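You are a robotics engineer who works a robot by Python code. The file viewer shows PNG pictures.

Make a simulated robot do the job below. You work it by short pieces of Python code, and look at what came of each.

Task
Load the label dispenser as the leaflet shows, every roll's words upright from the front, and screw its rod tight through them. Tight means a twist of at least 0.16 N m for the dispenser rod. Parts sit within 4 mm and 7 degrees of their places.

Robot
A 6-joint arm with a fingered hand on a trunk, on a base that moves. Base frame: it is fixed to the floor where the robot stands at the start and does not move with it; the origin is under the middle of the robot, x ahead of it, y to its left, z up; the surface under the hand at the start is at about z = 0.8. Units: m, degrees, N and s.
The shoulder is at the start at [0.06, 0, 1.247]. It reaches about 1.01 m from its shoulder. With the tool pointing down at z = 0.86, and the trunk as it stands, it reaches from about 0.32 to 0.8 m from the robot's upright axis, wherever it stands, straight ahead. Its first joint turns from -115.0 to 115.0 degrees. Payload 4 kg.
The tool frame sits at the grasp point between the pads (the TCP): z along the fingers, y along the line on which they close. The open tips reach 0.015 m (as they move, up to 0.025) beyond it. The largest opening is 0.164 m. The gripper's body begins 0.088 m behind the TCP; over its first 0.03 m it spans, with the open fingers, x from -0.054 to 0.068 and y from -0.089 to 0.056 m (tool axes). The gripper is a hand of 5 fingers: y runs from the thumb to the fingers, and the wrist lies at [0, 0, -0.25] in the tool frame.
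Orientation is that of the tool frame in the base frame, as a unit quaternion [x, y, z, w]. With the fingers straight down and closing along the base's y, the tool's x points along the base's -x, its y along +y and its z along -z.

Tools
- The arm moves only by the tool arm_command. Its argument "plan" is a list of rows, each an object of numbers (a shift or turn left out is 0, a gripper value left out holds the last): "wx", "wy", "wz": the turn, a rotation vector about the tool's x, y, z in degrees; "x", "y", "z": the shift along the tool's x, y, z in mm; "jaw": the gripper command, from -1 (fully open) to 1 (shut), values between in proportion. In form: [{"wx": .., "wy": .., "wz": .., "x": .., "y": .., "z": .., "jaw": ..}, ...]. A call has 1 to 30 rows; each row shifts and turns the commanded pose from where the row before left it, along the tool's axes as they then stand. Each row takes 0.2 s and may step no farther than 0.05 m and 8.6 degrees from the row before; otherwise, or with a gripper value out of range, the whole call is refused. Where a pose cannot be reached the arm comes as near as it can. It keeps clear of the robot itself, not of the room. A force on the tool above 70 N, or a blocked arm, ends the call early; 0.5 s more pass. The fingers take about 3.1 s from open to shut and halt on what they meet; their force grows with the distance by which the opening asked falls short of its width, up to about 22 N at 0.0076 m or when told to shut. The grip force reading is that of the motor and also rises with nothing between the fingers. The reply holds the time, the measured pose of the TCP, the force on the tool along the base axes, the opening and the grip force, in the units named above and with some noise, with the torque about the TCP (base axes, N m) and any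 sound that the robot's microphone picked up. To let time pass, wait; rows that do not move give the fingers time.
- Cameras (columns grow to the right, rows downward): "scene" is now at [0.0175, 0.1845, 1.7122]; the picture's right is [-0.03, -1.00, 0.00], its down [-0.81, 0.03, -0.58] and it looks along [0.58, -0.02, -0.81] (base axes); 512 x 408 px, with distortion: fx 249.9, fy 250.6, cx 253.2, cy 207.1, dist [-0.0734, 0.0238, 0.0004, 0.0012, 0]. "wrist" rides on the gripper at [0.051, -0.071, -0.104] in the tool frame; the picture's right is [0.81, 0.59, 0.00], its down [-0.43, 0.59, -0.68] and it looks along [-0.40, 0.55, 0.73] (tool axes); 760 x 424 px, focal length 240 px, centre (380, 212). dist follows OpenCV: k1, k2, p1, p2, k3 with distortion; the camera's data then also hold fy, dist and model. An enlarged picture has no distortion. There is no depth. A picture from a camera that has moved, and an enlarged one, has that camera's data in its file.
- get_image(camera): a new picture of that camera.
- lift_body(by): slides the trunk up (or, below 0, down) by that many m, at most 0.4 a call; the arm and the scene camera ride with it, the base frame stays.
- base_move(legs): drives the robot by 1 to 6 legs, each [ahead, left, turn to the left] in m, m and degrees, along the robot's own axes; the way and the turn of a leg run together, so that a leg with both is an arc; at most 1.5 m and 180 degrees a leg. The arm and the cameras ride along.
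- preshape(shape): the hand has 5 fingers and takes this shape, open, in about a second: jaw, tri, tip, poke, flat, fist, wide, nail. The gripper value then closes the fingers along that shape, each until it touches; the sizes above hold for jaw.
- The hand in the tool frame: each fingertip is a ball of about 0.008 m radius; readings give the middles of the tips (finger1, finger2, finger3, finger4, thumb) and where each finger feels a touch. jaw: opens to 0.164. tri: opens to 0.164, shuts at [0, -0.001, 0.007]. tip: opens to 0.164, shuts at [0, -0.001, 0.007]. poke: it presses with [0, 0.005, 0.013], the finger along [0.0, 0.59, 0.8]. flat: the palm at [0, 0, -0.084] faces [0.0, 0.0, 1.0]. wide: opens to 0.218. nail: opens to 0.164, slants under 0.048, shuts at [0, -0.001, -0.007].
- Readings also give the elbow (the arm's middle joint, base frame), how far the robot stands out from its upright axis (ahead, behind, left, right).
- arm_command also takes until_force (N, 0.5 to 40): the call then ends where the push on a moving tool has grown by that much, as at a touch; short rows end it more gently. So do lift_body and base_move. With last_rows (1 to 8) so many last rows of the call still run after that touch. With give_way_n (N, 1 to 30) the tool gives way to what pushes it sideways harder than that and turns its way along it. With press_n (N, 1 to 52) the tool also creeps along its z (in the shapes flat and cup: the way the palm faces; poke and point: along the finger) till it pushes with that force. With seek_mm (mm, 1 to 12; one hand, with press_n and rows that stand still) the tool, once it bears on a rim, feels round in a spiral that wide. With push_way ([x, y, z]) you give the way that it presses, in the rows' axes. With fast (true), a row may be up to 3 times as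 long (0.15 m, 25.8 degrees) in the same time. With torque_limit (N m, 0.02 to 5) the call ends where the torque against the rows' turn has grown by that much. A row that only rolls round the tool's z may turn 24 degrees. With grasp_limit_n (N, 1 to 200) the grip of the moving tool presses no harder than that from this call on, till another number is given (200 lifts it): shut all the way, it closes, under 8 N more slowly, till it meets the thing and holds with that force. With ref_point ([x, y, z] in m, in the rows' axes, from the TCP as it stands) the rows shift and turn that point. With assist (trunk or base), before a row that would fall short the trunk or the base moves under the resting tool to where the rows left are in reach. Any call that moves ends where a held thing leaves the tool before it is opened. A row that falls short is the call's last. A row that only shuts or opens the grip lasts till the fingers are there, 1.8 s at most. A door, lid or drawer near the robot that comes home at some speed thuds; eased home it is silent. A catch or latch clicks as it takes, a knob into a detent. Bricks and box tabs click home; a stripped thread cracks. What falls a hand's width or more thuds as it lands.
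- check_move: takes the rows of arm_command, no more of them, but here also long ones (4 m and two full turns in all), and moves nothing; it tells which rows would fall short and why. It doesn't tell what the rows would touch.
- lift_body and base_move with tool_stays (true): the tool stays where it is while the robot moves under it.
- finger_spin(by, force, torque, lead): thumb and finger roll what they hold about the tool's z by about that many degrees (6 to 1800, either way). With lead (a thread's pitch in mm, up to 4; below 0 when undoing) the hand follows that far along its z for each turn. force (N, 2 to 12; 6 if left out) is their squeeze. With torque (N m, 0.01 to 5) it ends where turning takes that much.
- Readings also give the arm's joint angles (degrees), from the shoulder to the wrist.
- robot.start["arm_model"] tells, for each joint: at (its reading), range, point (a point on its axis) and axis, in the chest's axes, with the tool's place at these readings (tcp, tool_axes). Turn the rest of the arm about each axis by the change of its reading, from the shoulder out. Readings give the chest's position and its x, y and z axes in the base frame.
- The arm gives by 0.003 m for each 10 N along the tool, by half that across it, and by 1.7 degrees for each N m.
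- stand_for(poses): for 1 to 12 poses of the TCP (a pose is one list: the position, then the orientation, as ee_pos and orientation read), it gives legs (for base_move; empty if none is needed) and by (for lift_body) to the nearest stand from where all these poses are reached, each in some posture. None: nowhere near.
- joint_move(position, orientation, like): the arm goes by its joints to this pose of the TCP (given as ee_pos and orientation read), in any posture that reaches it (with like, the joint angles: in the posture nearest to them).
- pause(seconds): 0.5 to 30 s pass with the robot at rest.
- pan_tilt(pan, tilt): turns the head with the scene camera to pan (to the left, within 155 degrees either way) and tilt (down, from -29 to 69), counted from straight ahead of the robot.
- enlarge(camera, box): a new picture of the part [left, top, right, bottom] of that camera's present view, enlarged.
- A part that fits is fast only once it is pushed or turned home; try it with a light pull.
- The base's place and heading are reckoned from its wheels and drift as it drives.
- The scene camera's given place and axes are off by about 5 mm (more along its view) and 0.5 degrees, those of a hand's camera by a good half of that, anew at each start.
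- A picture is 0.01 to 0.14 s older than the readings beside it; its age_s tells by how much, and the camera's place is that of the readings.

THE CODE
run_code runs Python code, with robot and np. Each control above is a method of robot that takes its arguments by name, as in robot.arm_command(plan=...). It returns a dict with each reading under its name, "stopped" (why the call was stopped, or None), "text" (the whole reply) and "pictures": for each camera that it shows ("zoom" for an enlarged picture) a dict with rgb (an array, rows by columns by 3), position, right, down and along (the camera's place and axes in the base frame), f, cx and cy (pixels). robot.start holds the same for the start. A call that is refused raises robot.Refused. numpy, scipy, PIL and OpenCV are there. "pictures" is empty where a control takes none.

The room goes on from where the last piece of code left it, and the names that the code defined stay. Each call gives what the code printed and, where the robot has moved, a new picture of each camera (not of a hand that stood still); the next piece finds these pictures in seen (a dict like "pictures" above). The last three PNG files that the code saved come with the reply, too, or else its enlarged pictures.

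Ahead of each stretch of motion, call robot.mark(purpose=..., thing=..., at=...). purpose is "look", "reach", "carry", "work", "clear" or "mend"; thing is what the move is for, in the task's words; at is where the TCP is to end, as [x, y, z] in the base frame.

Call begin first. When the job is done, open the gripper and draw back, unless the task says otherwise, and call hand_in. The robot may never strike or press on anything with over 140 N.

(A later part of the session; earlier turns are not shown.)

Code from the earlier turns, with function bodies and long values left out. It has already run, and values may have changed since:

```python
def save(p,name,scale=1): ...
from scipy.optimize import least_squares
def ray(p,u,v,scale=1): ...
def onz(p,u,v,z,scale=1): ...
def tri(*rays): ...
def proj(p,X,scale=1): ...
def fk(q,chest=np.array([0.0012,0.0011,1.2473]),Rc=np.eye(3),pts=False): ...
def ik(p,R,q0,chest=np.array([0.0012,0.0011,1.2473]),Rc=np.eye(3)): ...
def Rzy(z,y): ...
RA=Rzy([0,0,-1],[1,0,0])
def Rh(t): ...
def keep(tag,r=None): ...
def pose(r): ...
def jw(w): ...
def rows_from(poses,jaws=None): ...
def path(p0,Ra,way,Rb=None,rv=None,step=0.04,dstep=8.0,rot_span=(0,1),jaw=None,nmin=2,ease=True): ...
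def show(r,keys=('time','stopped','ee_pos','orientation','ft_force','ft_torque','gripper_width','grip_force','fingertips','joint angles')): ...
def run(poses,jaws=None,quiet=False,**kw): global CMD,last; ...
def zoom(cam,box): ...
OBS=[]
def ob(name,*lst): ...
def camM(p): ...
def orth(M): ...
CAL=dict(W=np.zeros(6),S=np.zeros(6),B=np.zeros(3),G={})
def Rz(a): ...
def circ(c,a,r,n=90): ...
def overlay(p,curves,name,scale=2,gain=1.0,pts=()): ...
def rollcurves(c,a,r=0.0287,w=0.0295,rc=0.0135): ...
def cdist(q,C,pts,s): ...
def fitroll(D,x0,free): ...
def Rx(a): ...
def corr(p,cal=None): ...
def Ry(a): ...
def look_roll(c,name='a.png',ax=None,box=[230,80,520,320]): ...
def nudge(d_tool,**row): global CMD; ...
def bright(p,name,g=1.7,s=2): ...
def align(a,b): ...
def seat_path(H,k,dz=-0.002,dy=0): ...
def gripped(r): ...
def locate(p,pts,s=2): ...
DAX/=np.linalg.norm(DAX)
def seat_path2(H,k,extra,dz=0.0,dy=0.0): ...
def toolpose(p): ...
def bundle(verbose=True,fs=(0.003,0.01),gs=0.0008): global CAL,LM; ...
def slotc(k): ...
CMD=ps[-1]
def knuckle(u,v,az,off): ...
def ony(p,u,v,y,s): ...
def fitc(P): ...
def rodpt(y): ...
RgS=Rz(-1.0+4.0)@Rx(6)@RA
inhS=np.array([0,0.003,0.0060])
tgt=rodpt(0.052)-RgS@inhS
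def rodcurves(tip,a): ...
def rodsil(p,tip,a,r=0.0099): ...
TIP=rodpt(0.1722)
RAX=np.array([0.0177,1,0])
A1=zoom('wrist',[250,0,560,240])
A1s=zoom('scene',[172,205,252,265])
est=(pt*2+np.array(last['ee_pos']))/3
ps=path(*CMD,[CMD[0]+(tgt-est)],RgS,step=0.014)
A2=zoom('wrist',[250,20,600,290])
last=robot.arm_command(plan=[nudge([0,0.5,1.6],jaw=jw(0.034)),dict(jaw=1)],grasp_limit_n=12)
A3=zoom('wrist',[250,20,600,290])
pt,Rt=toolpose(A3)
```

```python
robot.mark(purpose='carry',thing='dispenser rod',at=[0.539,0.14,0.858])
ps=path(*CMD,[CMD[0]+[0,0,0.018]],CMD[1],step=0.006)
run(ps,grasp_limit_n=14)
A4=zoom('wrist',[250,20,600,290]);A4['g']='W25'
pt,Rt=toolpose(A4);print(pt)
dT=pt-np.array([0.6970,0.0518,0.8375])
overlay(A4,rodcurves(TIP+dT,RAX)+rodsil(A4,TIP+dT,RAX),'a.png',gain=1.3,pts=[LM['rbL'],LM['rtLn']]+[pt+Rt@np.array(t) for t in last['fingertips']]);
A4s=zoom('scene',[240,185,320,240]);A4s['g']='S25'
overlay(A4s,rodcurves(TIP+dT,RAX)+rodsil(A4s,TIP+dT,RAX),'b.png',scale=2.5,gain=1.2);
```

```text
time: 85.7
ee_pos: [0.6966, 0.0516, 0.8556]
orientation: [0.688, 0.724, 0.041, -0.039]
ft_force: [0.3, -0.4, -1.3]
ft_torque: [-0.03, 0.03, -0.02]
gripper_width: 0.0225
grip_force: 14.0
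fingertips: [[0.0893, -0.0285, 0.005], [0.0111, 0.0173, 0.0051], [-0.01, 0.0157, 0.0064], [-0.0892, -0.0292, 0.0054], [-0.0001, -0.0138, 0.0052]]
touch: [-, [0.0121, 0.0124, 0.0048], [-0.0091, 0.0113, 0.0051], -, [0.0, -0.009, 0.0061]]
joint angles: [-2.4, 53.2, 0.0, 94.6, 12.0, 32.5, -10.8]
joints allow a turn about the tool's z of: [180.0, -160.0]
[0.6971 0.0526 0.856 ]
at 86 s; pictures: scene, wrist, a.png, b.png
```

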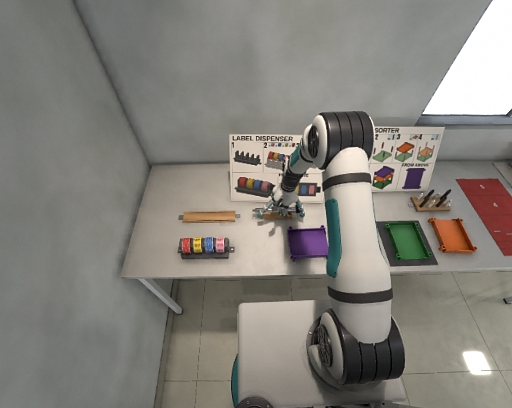

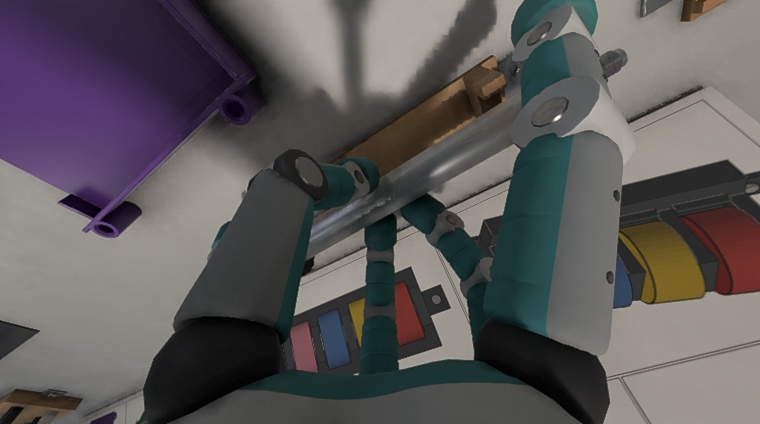

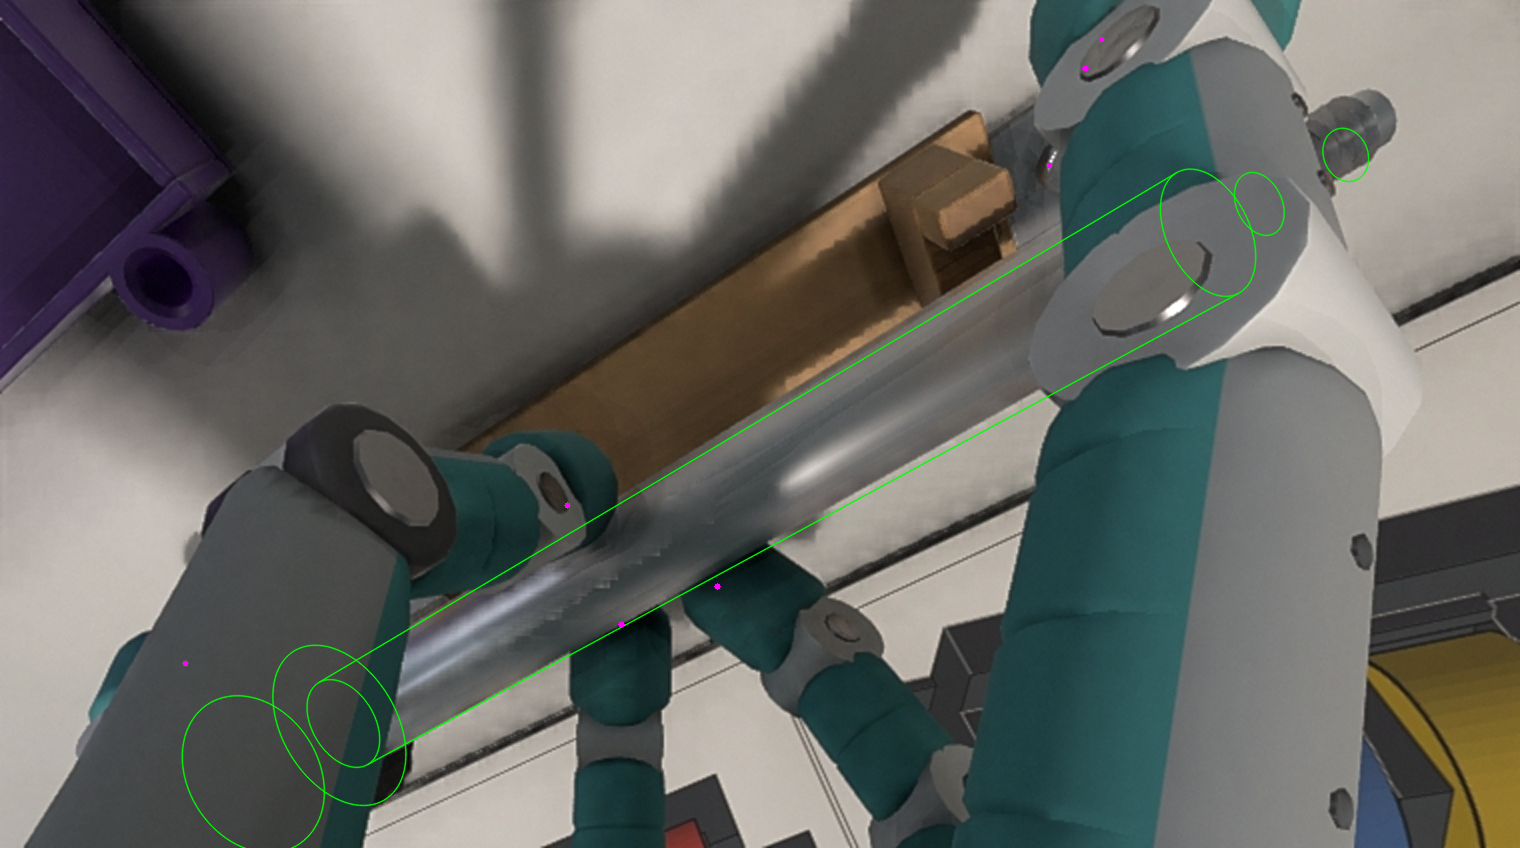

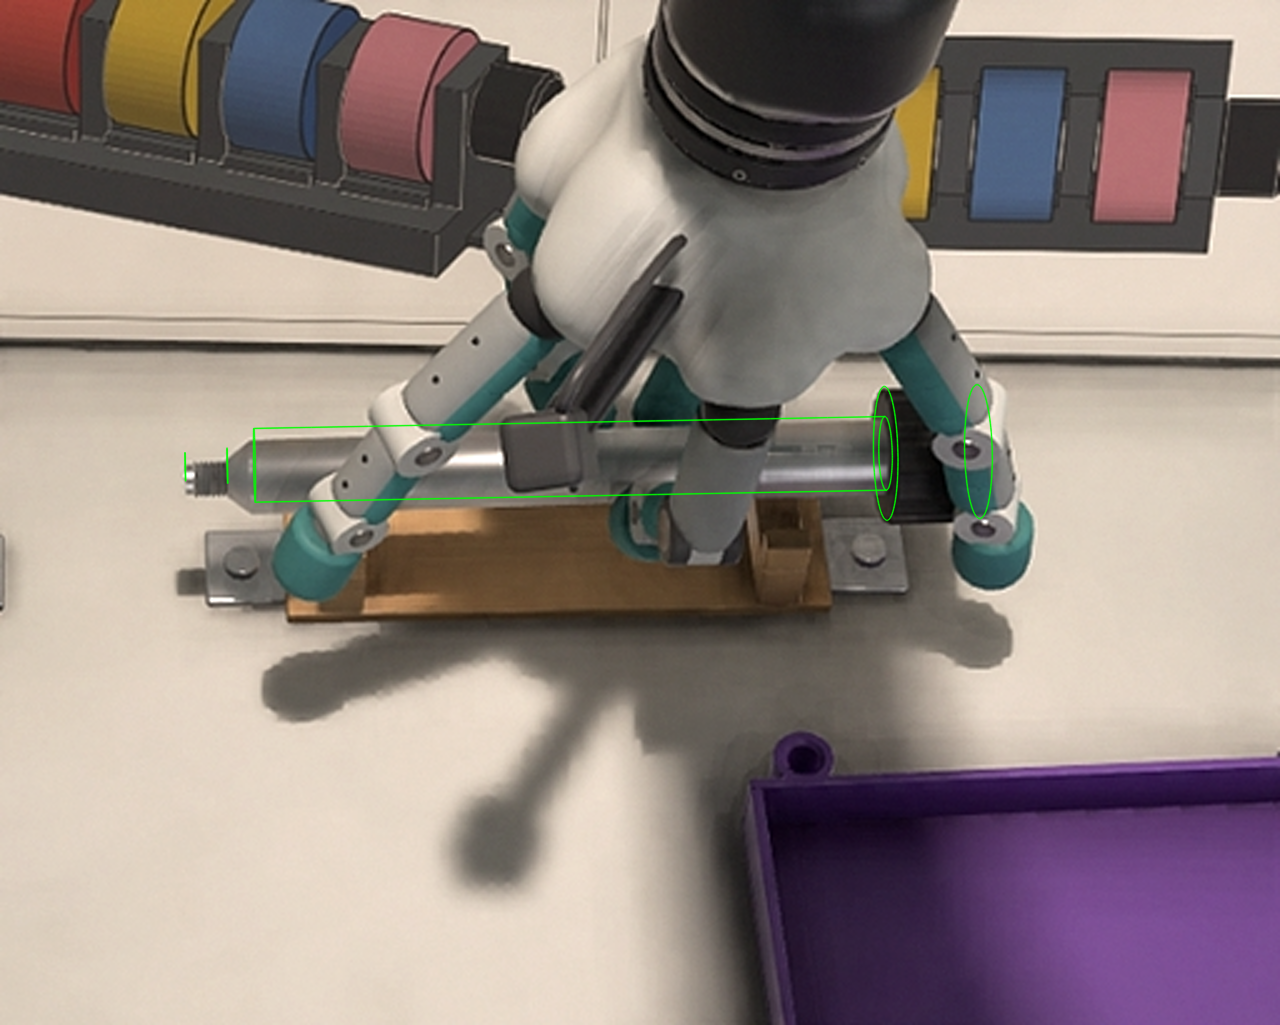

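```python
def fitrod(D,tip0,a0):
    def f(x):
        tip=x[:3];a=np.array([x[3],1,x[4]]);out=[]
        for p,s,kind,P in D:
            P=np.array(P,float);q=corr(p)
            if kind=='sil':
                S=rodsil(p,tip,a);r0,r1=[cdist(q,c,P,s) for c in S];out.append(np.where(abs(r0)<abs(r1),r0,r1))
            elif kind=='axis':
                X=tip-a/np.linalg.norm(a)*P[0,2];out.append((proj(q,X,s)[0]-P[0,:2])/s/q['f']*((X-q['position'])@q['along'])*1000)
            else: out.append(cdist(q,rodcurves(tip,a)[kind],P,s))
        return np.concatenate(out)
    s=least_squares(f,np.r_[tip0,a0[0],a0[2]],x_scale=0.001,loss='soft_l1',f_scale=0.4);print('rod res',s.fun.round(1))
    return s.x[:3],np.array([s.x[3],1,s.x[4]])
locate(A4s,[('rbL',241,561),('rtLn',206,602)],2.5); OBS[-2:]=[]
locate(A4,[('rbL',1064,163)],2); OBS[-1:]=[]; CAL['G']['W25']*=0
D=[(A4,2,'sil',[(620,497),(800,383),(920,309),(1055,228),(410,743),(560,660),(770,543),(1040,393)]),(A4,2,'axis',[(1372,117,0)]),
   (A4s,2.5,'sil',[(255,438),(340,437),(860,420),(255,513),(500,506),(850,497)]),(A4s,2.5,'axis',[(185,479,0)])]
tip,a=fitrod(D,TIP+dT,RAX);print(tip,np.degrees(a))
overlay(A4,rodcurves(tip,a)+rodsil(A4,tip,a),'a.png',gain=1.3)
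tipT=Rt.T@(tip-pt);aT=Rt.T@a/np.linalg.norm(a);print(tipT,aT)
H5=np.array([0.5426,0.2706,0.8529])
dR=align(a,DAX);Rins=dR@CMD[1];pre=H5-DAX*0.010-dR@Rt@tipT
print(pre,[ (pre+dR@Rt@np.array(t)).round(4) for t in last['fingertips']])
```

```text
offset [ 0.003  -0.0639 -0.0053] [-0.0247  0.0025 -0.0246] res [ 0.1  0.2 -0.  -0.2]
offset [-0.5918 -1.8792 -0.7578] [-0.0795  0.0579 -0.0085] res [-0.1 -0. ]
rod res [-0.5 -0.2 -0.3 -0.8 -0.2 -0.4 -0.5 -0.7 -0.1 -0.1  0.5  0.9  1.   0.6  1.   1.8 -0.1 -0.8]
[0.6952 0.1725 0.8557] [-0.5396 57.2958  0.7813]
[0.1191 0.0042 0.0137] [0.9943 0.0416 0.0979]
[0.5411 0.1407 0.8548] [array([0.5105, 0.2293, 0.8585]), array([0.5581, 0.1526, 0.8509]), array([0.5571, 0.1317, 0.8475]), array([0.5141, 0.0518, 0.8406]), array([0.5273, 0.1408, 0.8496])]
at 86 s; pictures: a.png
```

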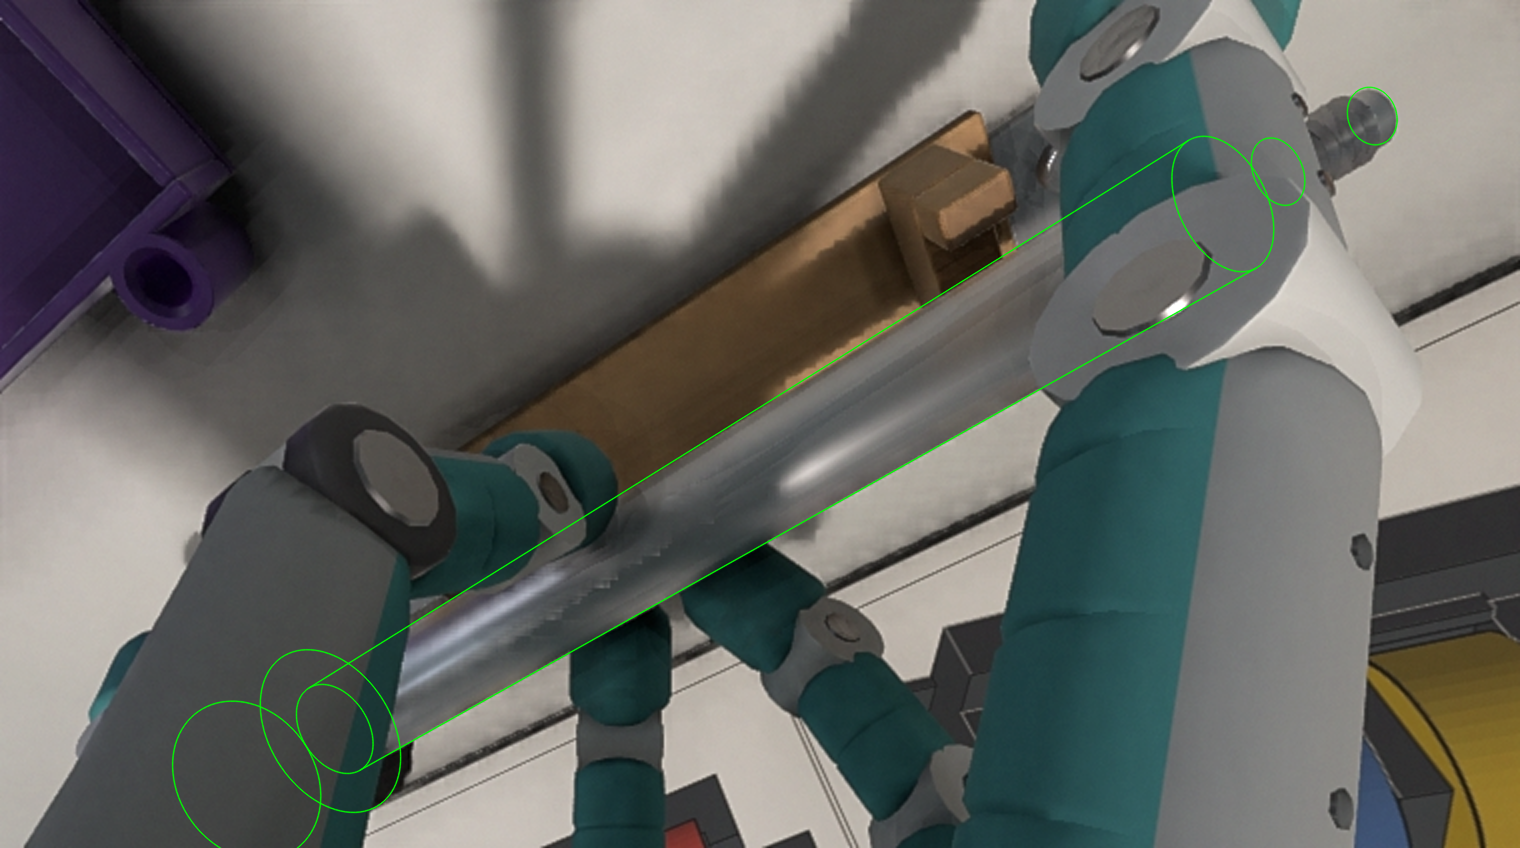

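```python
def fitrod2(D,pt,Rt,g0=np.array([0,0.0016,0.0053]),L=0.1200,sg=0.0006,sL=0.0008,a0=RAX):
    def mk(x):
        a=np.array([x[3],1,x[4]]);a/=np.linalg.norm(a);return x[:3],a
    def f(x):
        tip,a=mk(x);out=[]
        for p,s,kind,P,w in D:
            P=np.array(P,float);q=corr(p)
            if kind=='sil':
                S=rodsil(p,tip,a,0.0097);r0,r1=[cdist(q,c,P,s) for c in S];out.append(np.where(abs(r0)<abs(r1),r0,r1)/w)
            elif kind=='axis':
                X=tip-a*P[0,2];out.append((proj(q,X,s)[0]-P[0,:2])/s/q['f']*((X-q['position'])@q['along'])*1000/w)
        if pt is not None:
            e=Rt.T@(tip-a*L-pt)-g0;out.append(e/[sL,sg,sg])
        return np.concatenate(out)
    s=least_squares(f,np.r_[(pt+Rt@g0+a0*L) if pt is not None else g0,a0[0],a0[2]],x_scale=0.001,loss='soft_l1',f_scale=1.5);print('rod res',s.fun.round(1))
    print('sd',np.sqrt(np.diag(np.linalg.inv(s.jac.T@s.jac)))*1000)
    return mk(s.x)
D=[(A4,2,'sil',[(620,497),(800,383),(920,309),(1055,228),(410,743),(560,660),(770,543),(1040,393)],0.35),(A4,2,'axis',[(1372,117,0)],0.4)]
tip,a=fitrod2(D,pt,Rt);print(tip,np.degrees(a))
tipT=Rt.T@(tip-pt);aT=Rt.T@a;print(tipT,aT)
dR=align(a,DAX);Rins=dR@CMD[1];pre=H5-DAX*0.010-dR@Rt@tipT
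print(pre,[ (pre+dR@Rt@np.array(t)).round(4) for t in last['fingertips']])
```

```text
rod res [ 1.4  1.8  1.3 -0.2 -0.3 -0.9 -1.3 -2.   0.1 -0.2 -0.4  0.1 -1.1]
sd [ 0.7767  0.8766  1.2012  7.8724 11.2759]
[0.6954 0.1728 0.8556] [-1.6043 57.237   2.0384]
[0.1193 0.0044 0.0138] [0.9968 0.0231 0.076 ]
[0.5386 0.1406 0.8576] [array([0.5096, 0.2298, 0.8593]), array([0.5559, 0.1521, 0.8534]), array([0.5544, 0.1312, 0.8505]), array([0.51  , 0.0519, 0.8453]), array([0.5248, 0.1408, 0.8523])]
at 86 s; pictures: none, as the robot has not moved
```

```python
aT=np.array([0.996,0.030,0.083]);aT/=np.linalg.norm(aT);tipT=np.array([0.1192,0.0043,0.0138])
dR=align(Rt@aT,DAX);Rins=dR@CMD[1];pre=H5-DAX*0.010-dR@Rt@tipT
est=(pt+np.array(last['ee_pos']))/2;off=est-CMD[0];print(off,pre)
robot.mark(purpose='carry',thing='dispenser rod',at=pre.tolist())
ps=path(*CMD,[CMD[0]+[-0.025,0.008,0.020],pre+[0.03,-0.030,0.012],pre+[0.002,-0.010,0.001],pre-off],Rins,step=0.022)
run(ps)
B1=zoom('wrist',[330,0,680,260]);B1['g']='W26'
pt,Rt=toolpose(B1);print(pt)
tip,a=pt+Rt@tipT,Rt@aT;print(tip,a)
holes=[circ(H5,DAX,0.0105)]
overlay(B1,rodcurves(tip,a)+rodsil(B1,tip,a)+holes,'a.png',gain=1.6,pts=[LM[n] for n in LM if n[:2] in('w5','w4','db')]);
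B1s=zoom('scene',[205,222,295,270]);B1s['g']='S26'
overlay(B1s,rodcurves(tip,a)+rodsil(B1s,tip,a)+holes,'b.png',scale=2.5,gain=1.2,pts=[LM[n] for n in LM if n[:2] in('w5','w4','db')]);
```

```text
[ 0.0009  0.0005 -0.0013] [0.5396 0.1406 0.8568]
time: 88.4
ee_pos: [0.5386, 0.1416, 0.8575]
orientation: [0.701, 0.712, 0.026, -0.03]
ft_force: [-0.5, -0.2, -2.1]
ft_torque: [-0.01, 0.04, -0.01]
gripper_width: 0.0225
grip_force: 13.8
fingertips: [[0.0893, -0.0285, 0.005], [0.0111, 0.0173, 0.0051], [-0.0106, 0.0151, 0.0063], [-0.0892, -0.0292, 0.0054], [-0.0001, -0.0138, 0.0052]]
touch: [-, [0.0127, 0.0112, 0.006], [-0.0101, 0.0102, 0.0053], -, [-0.0002, -0.0087, 0.0063]]
joint angles: [-16.7, 41.7, 0.0, 121.9, 16.4, 15.9, 0.1]
joints allow a turn about the tool's z of: [170.0, -170.0]
[0.5391 0.1406 0.8582]
[0.5418 0.2606 0.8539] [ 0.0174  0.9998 -0.0043]
at 88 s; pictures: scene, wrist, a.png, b.png
```

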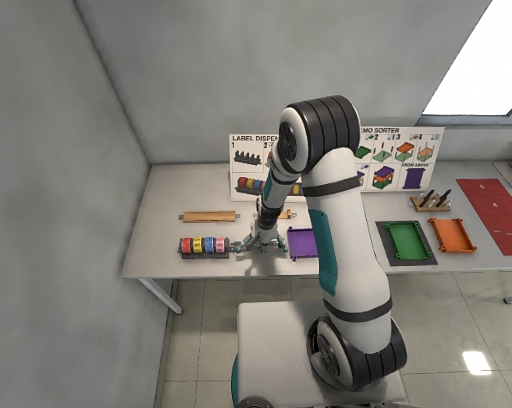

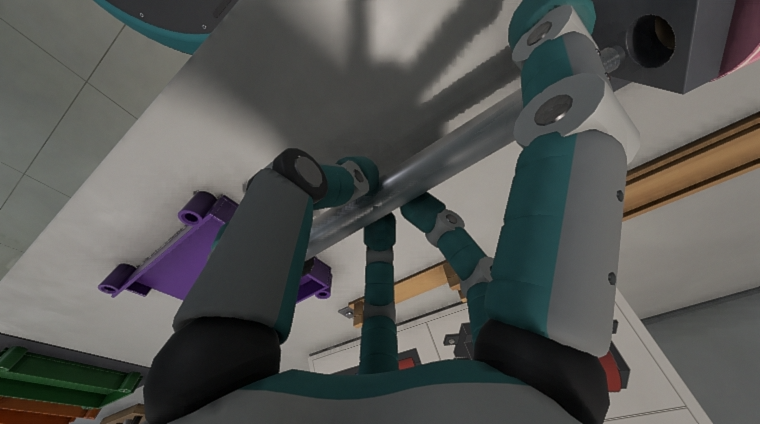

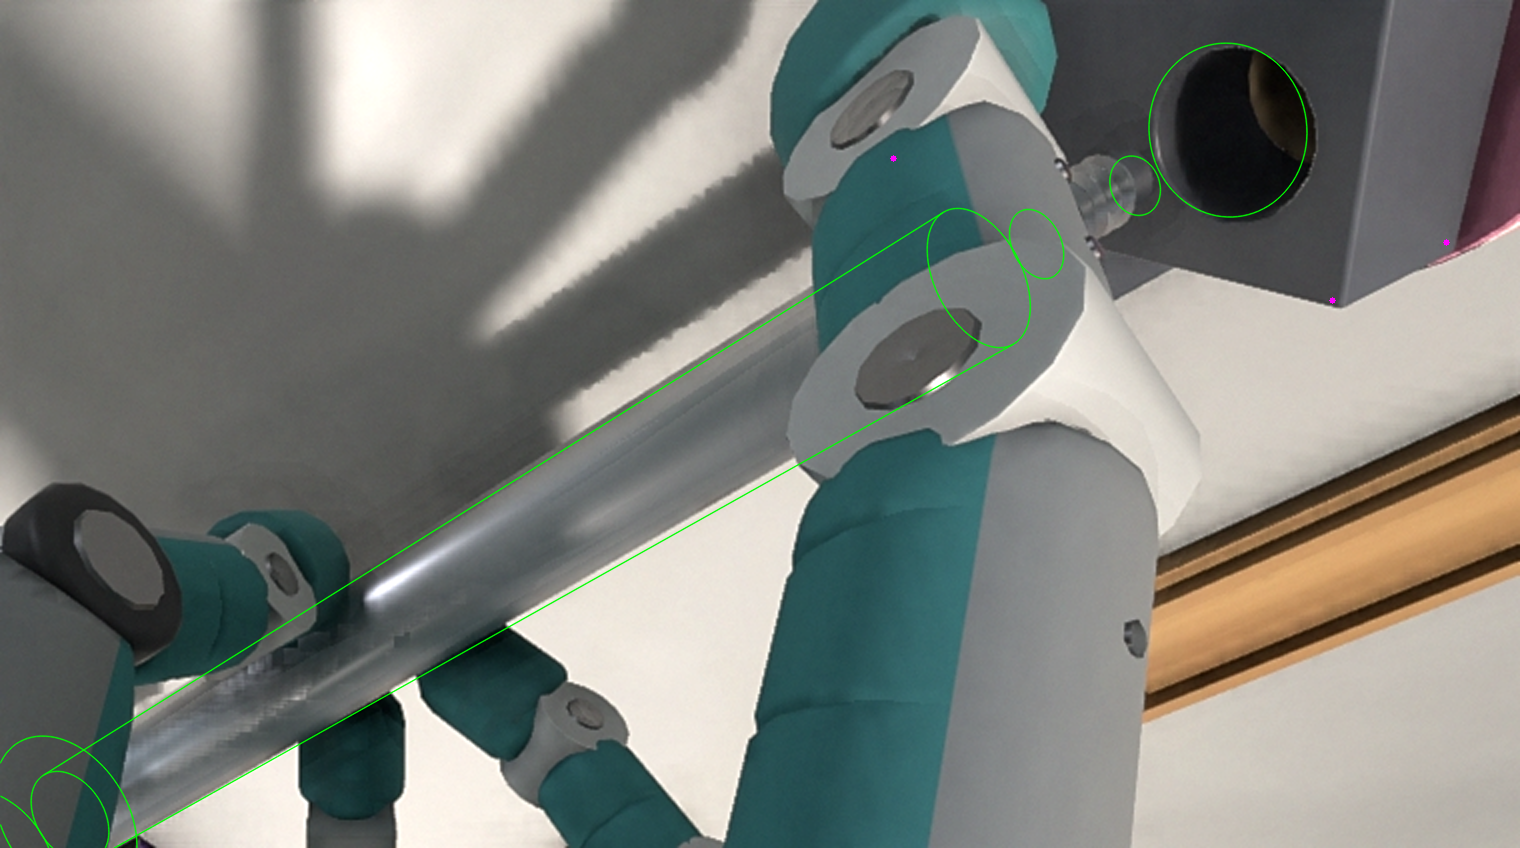

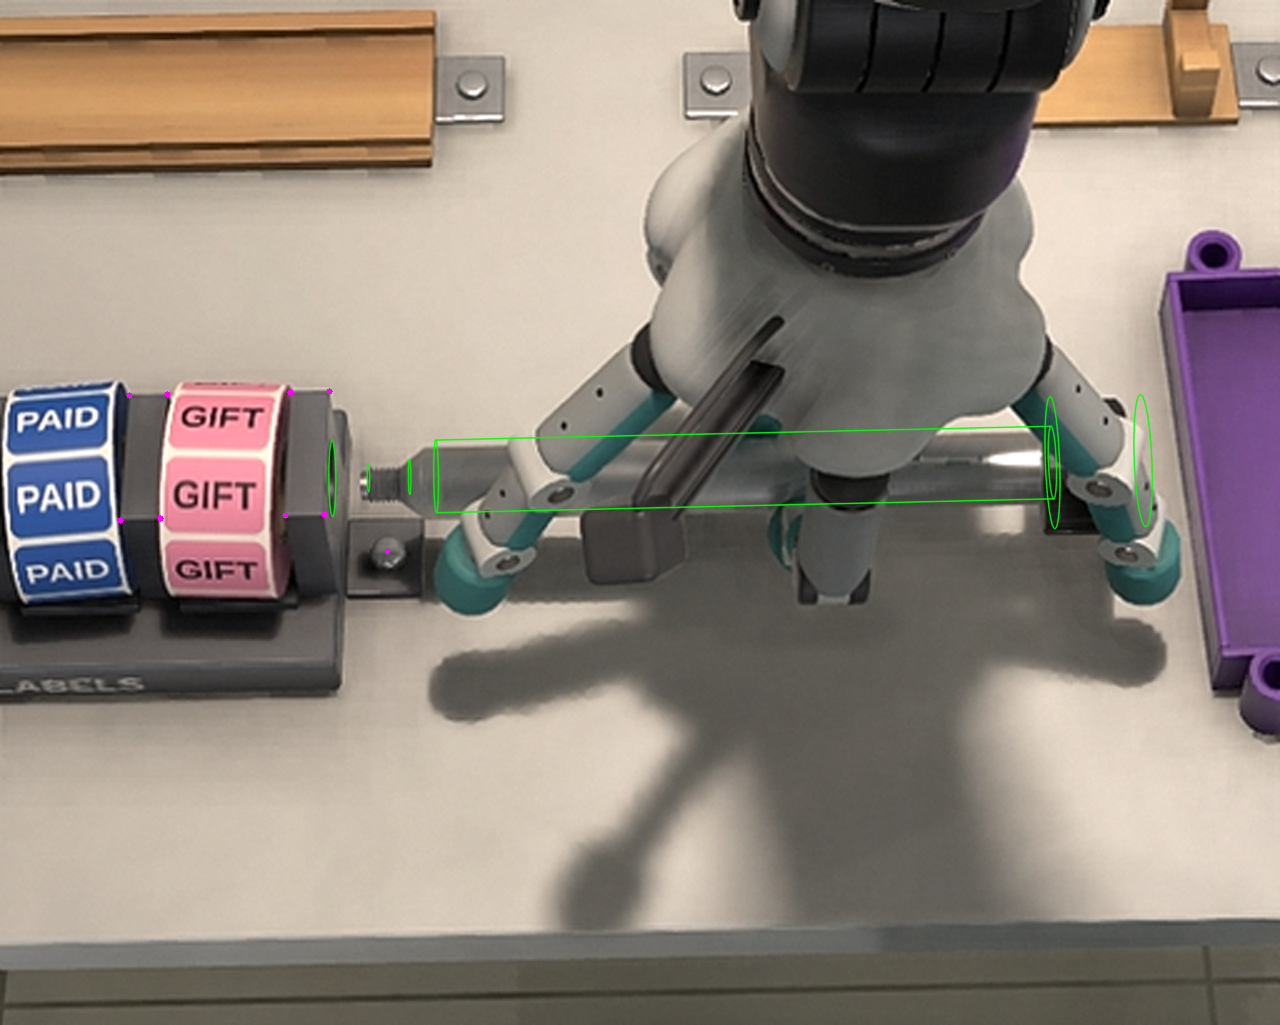

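```python
B2=zoom('wrist',[580,0,730,110]);B2['g']='W26';bright(B2,'a.png',2.0)
B2s=zoom('scene',[218,236,250,260]);B2s['g']='S26';bright(B2s,'b.png',1.4,2.5)
for n in ['w5fr','w5fl','w5nr','dbR']: print(n,proj(corr(B2),LM[n],2),proj(corr(B2s),LM[n],2.5))
```

```text
w5fr [[955.5091 707.7865]] [[412.7563 121.5809]]
w5fl [[1223.6567  571.7715]] [[311.2922 123.8528]]
w5nr [[1081.2273 -125.0206]] [[399.9926 447.4891]]
dbR [[-83.716  372.8474]] [[566.7502 544.6983]]
at 88 s; pictures: a.png, b.png
```

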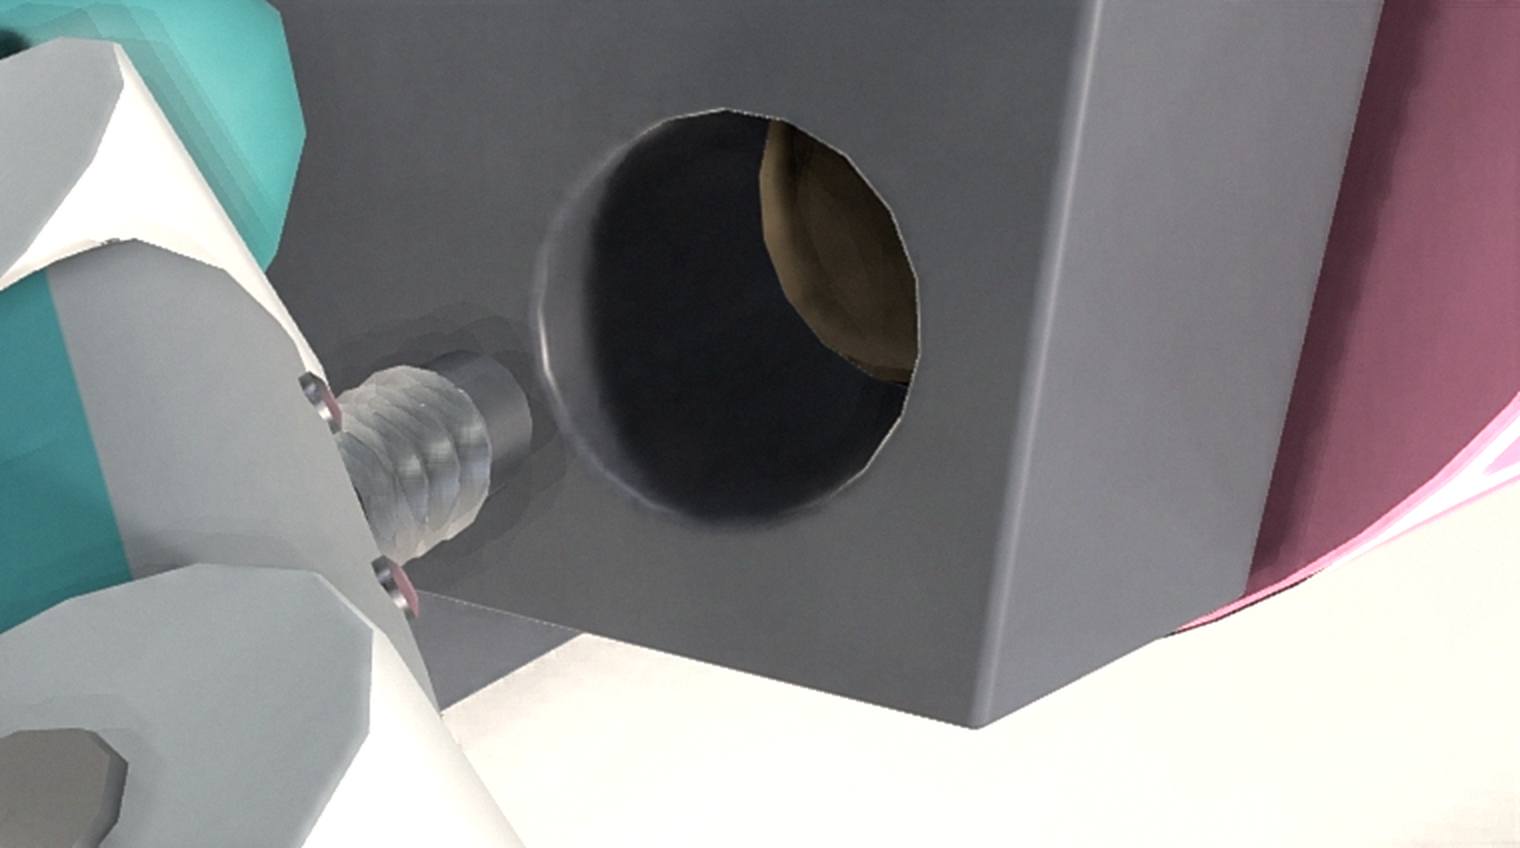

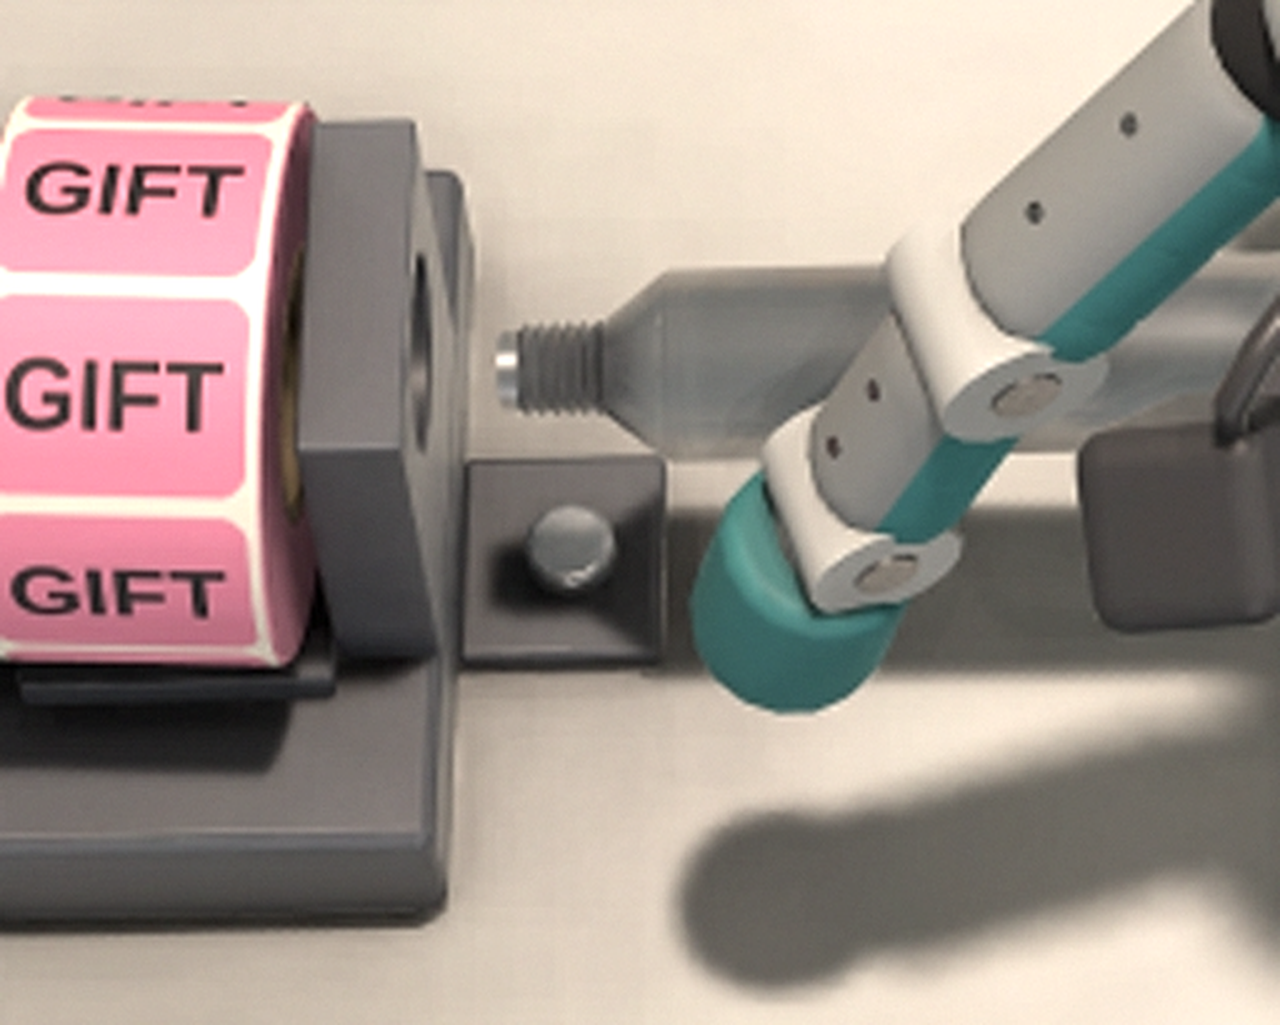

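```python
LM['h5c']=H5.copy()
locate(B2,[('w5fr',977,729),('h5c',727,318)],2);OBS[-2:]=[]
locate(B2s,[('w5fr',414,120),('w5nr',403,447),('w5nl',301,449),('dbR',570,545),('h5c',418,352)],2.5);OBS[-5:]=[]
X,e=tri(ray(corr(B2),461,428,2),ray(corr(B2s),497,368,2.5));print(X,e,'offset from axis',(X-(H5+DAX*(X[1]-H5[1])))*1000)
pt,Rt=toolpose(B1);print(pt,last['ee_pos'],CMD[0])
D=[(B1,2,'sil',[(812,288),(580,425),(135,718),(795,460),(510,623),(300,742)],0.35),(B2,2,'axis',[(461,428,0)],0.3),(B2s,2.5,'axis',[(497,368,0)],0.3),
   (B2s,2.5,'sil',[(680,271),(870,267),(680,458),(1060,450)],0.35),(B1s,2.5,'sil',[(1030,432),(1000,507),(720,510)],0.5)]
tip,a=fitrod2(D,pt,Rt,L=0.121,sL=0.002,sg=0.0008);print(tip,np.degrees(a),'tip off',(tip-(H5+DAX*(tip[1]-H5[1])))*1000)
g=tip-a*0.121;print('grip off',(g-(H5+DAX*(g[1]-H5[1])))*1000, Rt.T@(g-pt),Rt.T@a)
overlay(B1,rodcurves(tip,a)+rodsil(B1,tip,a)+holes,'a.png',gain=1.6);
```

```text
offset [-0.3493 -0.2122 -0.9311] [-0.0619  0.0142  0.0324] res [ 0.3 -0.6 -0.6  0.2]
offset [-0.0035  0.022  -0.0387] [ 0.019   0.0004 -0.0124] res [ 0.1  0.2 -0.1  0.  -0.1 -0.  -0.1 -0.   0.6 -0.1]
[0.5437 0.2634 0.8467] [0.2395 0.2395] offset from axis [ 1.2443 -0.0011 -6.2212]
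[0.5387 0.1403 0.8573] [0.5386, 0.1416, 0.8575] [0.5387 0.1401 0.858 ]
rod res [-0.3  3.7 -0.9 -3.  -2.2 -1.2 -0.2 -1.3  0.5 -0.3  0.6  0.9  0.6  1.2  0.8  2.4 -0.   0.9 -1.5 -0.8]
sd [0.3975 0.3681 0.6718 5.4783 9.0654]
[0.5434 0.2633 0.8469] [ 2.052  57.189  -2.8312] tip off [ 0.9704 -0.0011 -6.0403]
grip off [-1.2498 -0.0196 -0.0613] [0.0018 0.0004 0.0047] [0.9907 0.0492 0.1267]
at 88 s; pictures: a.png
```

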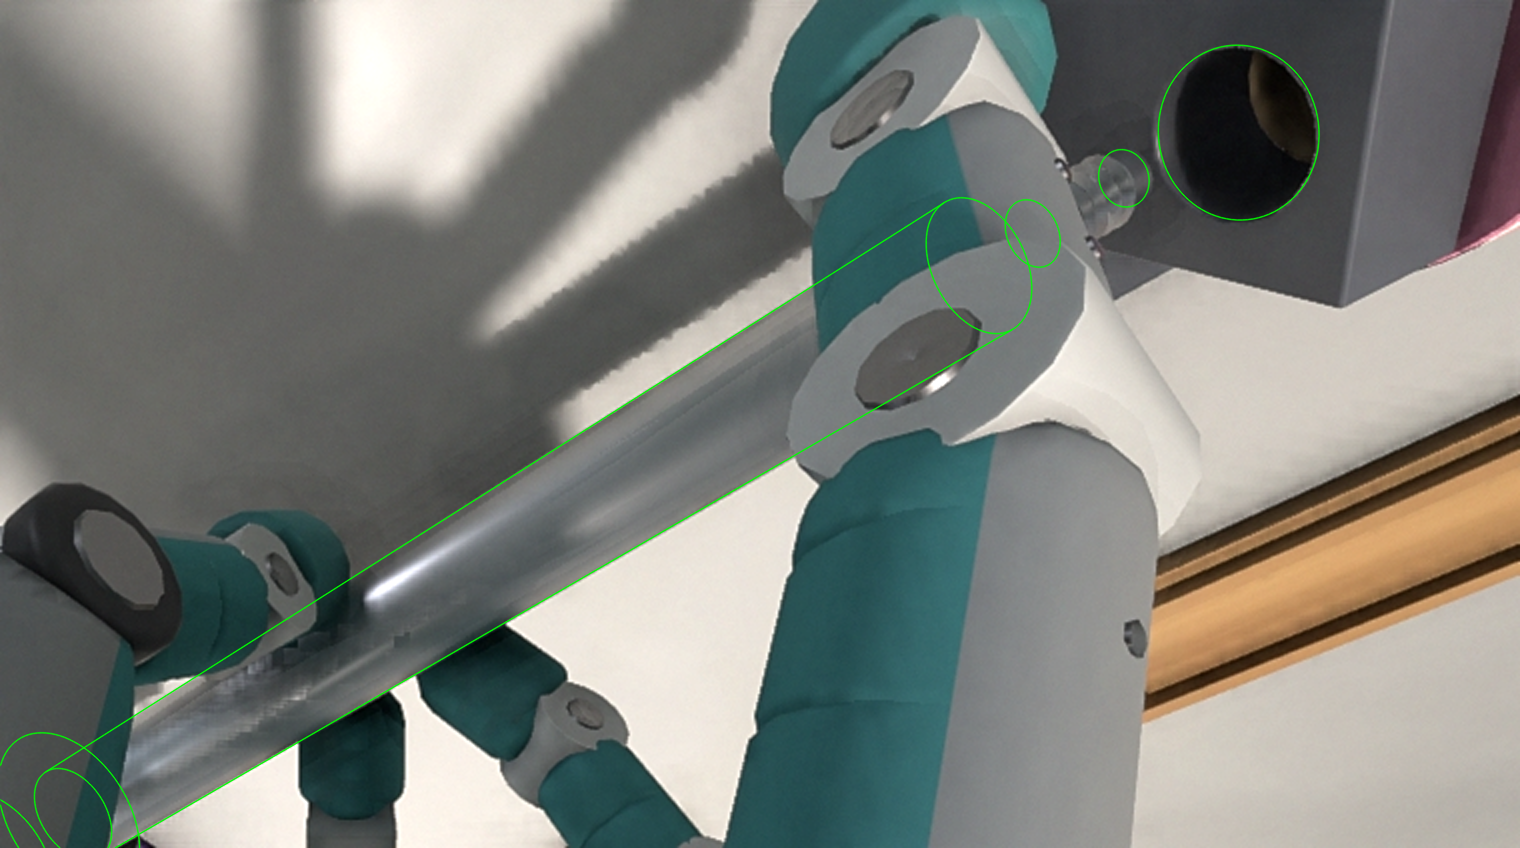

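```python
def axp(y): return H5+DAX*(y-H5[1])/DAX[1]
dR=align(a,DAX);g1=axp(g[1]+0.004)
p1=g1+dR@(CMD[0]-g);R1=dR@CMD[1]
robot.mark(purpose='carry',thing='dispenser rod',at=p1.tolist())
run(path(*CMD,[p1],R1,nmin=2))
G=g1.copy()
B3=zoom('wrist',[580,0,730,110]);B3['g']='W27';bright(B3,'a.png',2.0)
B3s=zoom('scene',[218,236,250,260]);B3s['g']='S27';bright(B3s,'b.png',1.4,2.5)
```

```text
time: 89.4
ee_pos: [0.5412, 0.1446, 0.8576]
orientation: [0.694, 0.717, 0.044, -0.043]
ft_force: [-0.4, -0.3, -1.8]
ft_torque: [-0.02, -0.02, 0.01]
gripper_width: 0.0222
grip_force: 14.1
fingertips: [[0.0893, -0.0285, 0.005], [0.0111, 0.0173, 0.0051], [-0.0111, 0.0154, 0.0058], [-0.0892, -0.0292, 0.0054], [-0.0001, -0.0138, 0.0052]]
touch: [-, [0.0127, 0.0116, 0.0059], [-0.0116, 0.0109, 0.0048], -, [0.0003, -0.0088, 0.006]]
joint angles: [-15.7, 41.8, 0.0, 122.1, 26.4, 15.6, -11.6]
joints allow a turn about the tool's z of: [180.0, -160.0]
at 89 s; pictures: scene, wrist, a.png, b.png
```

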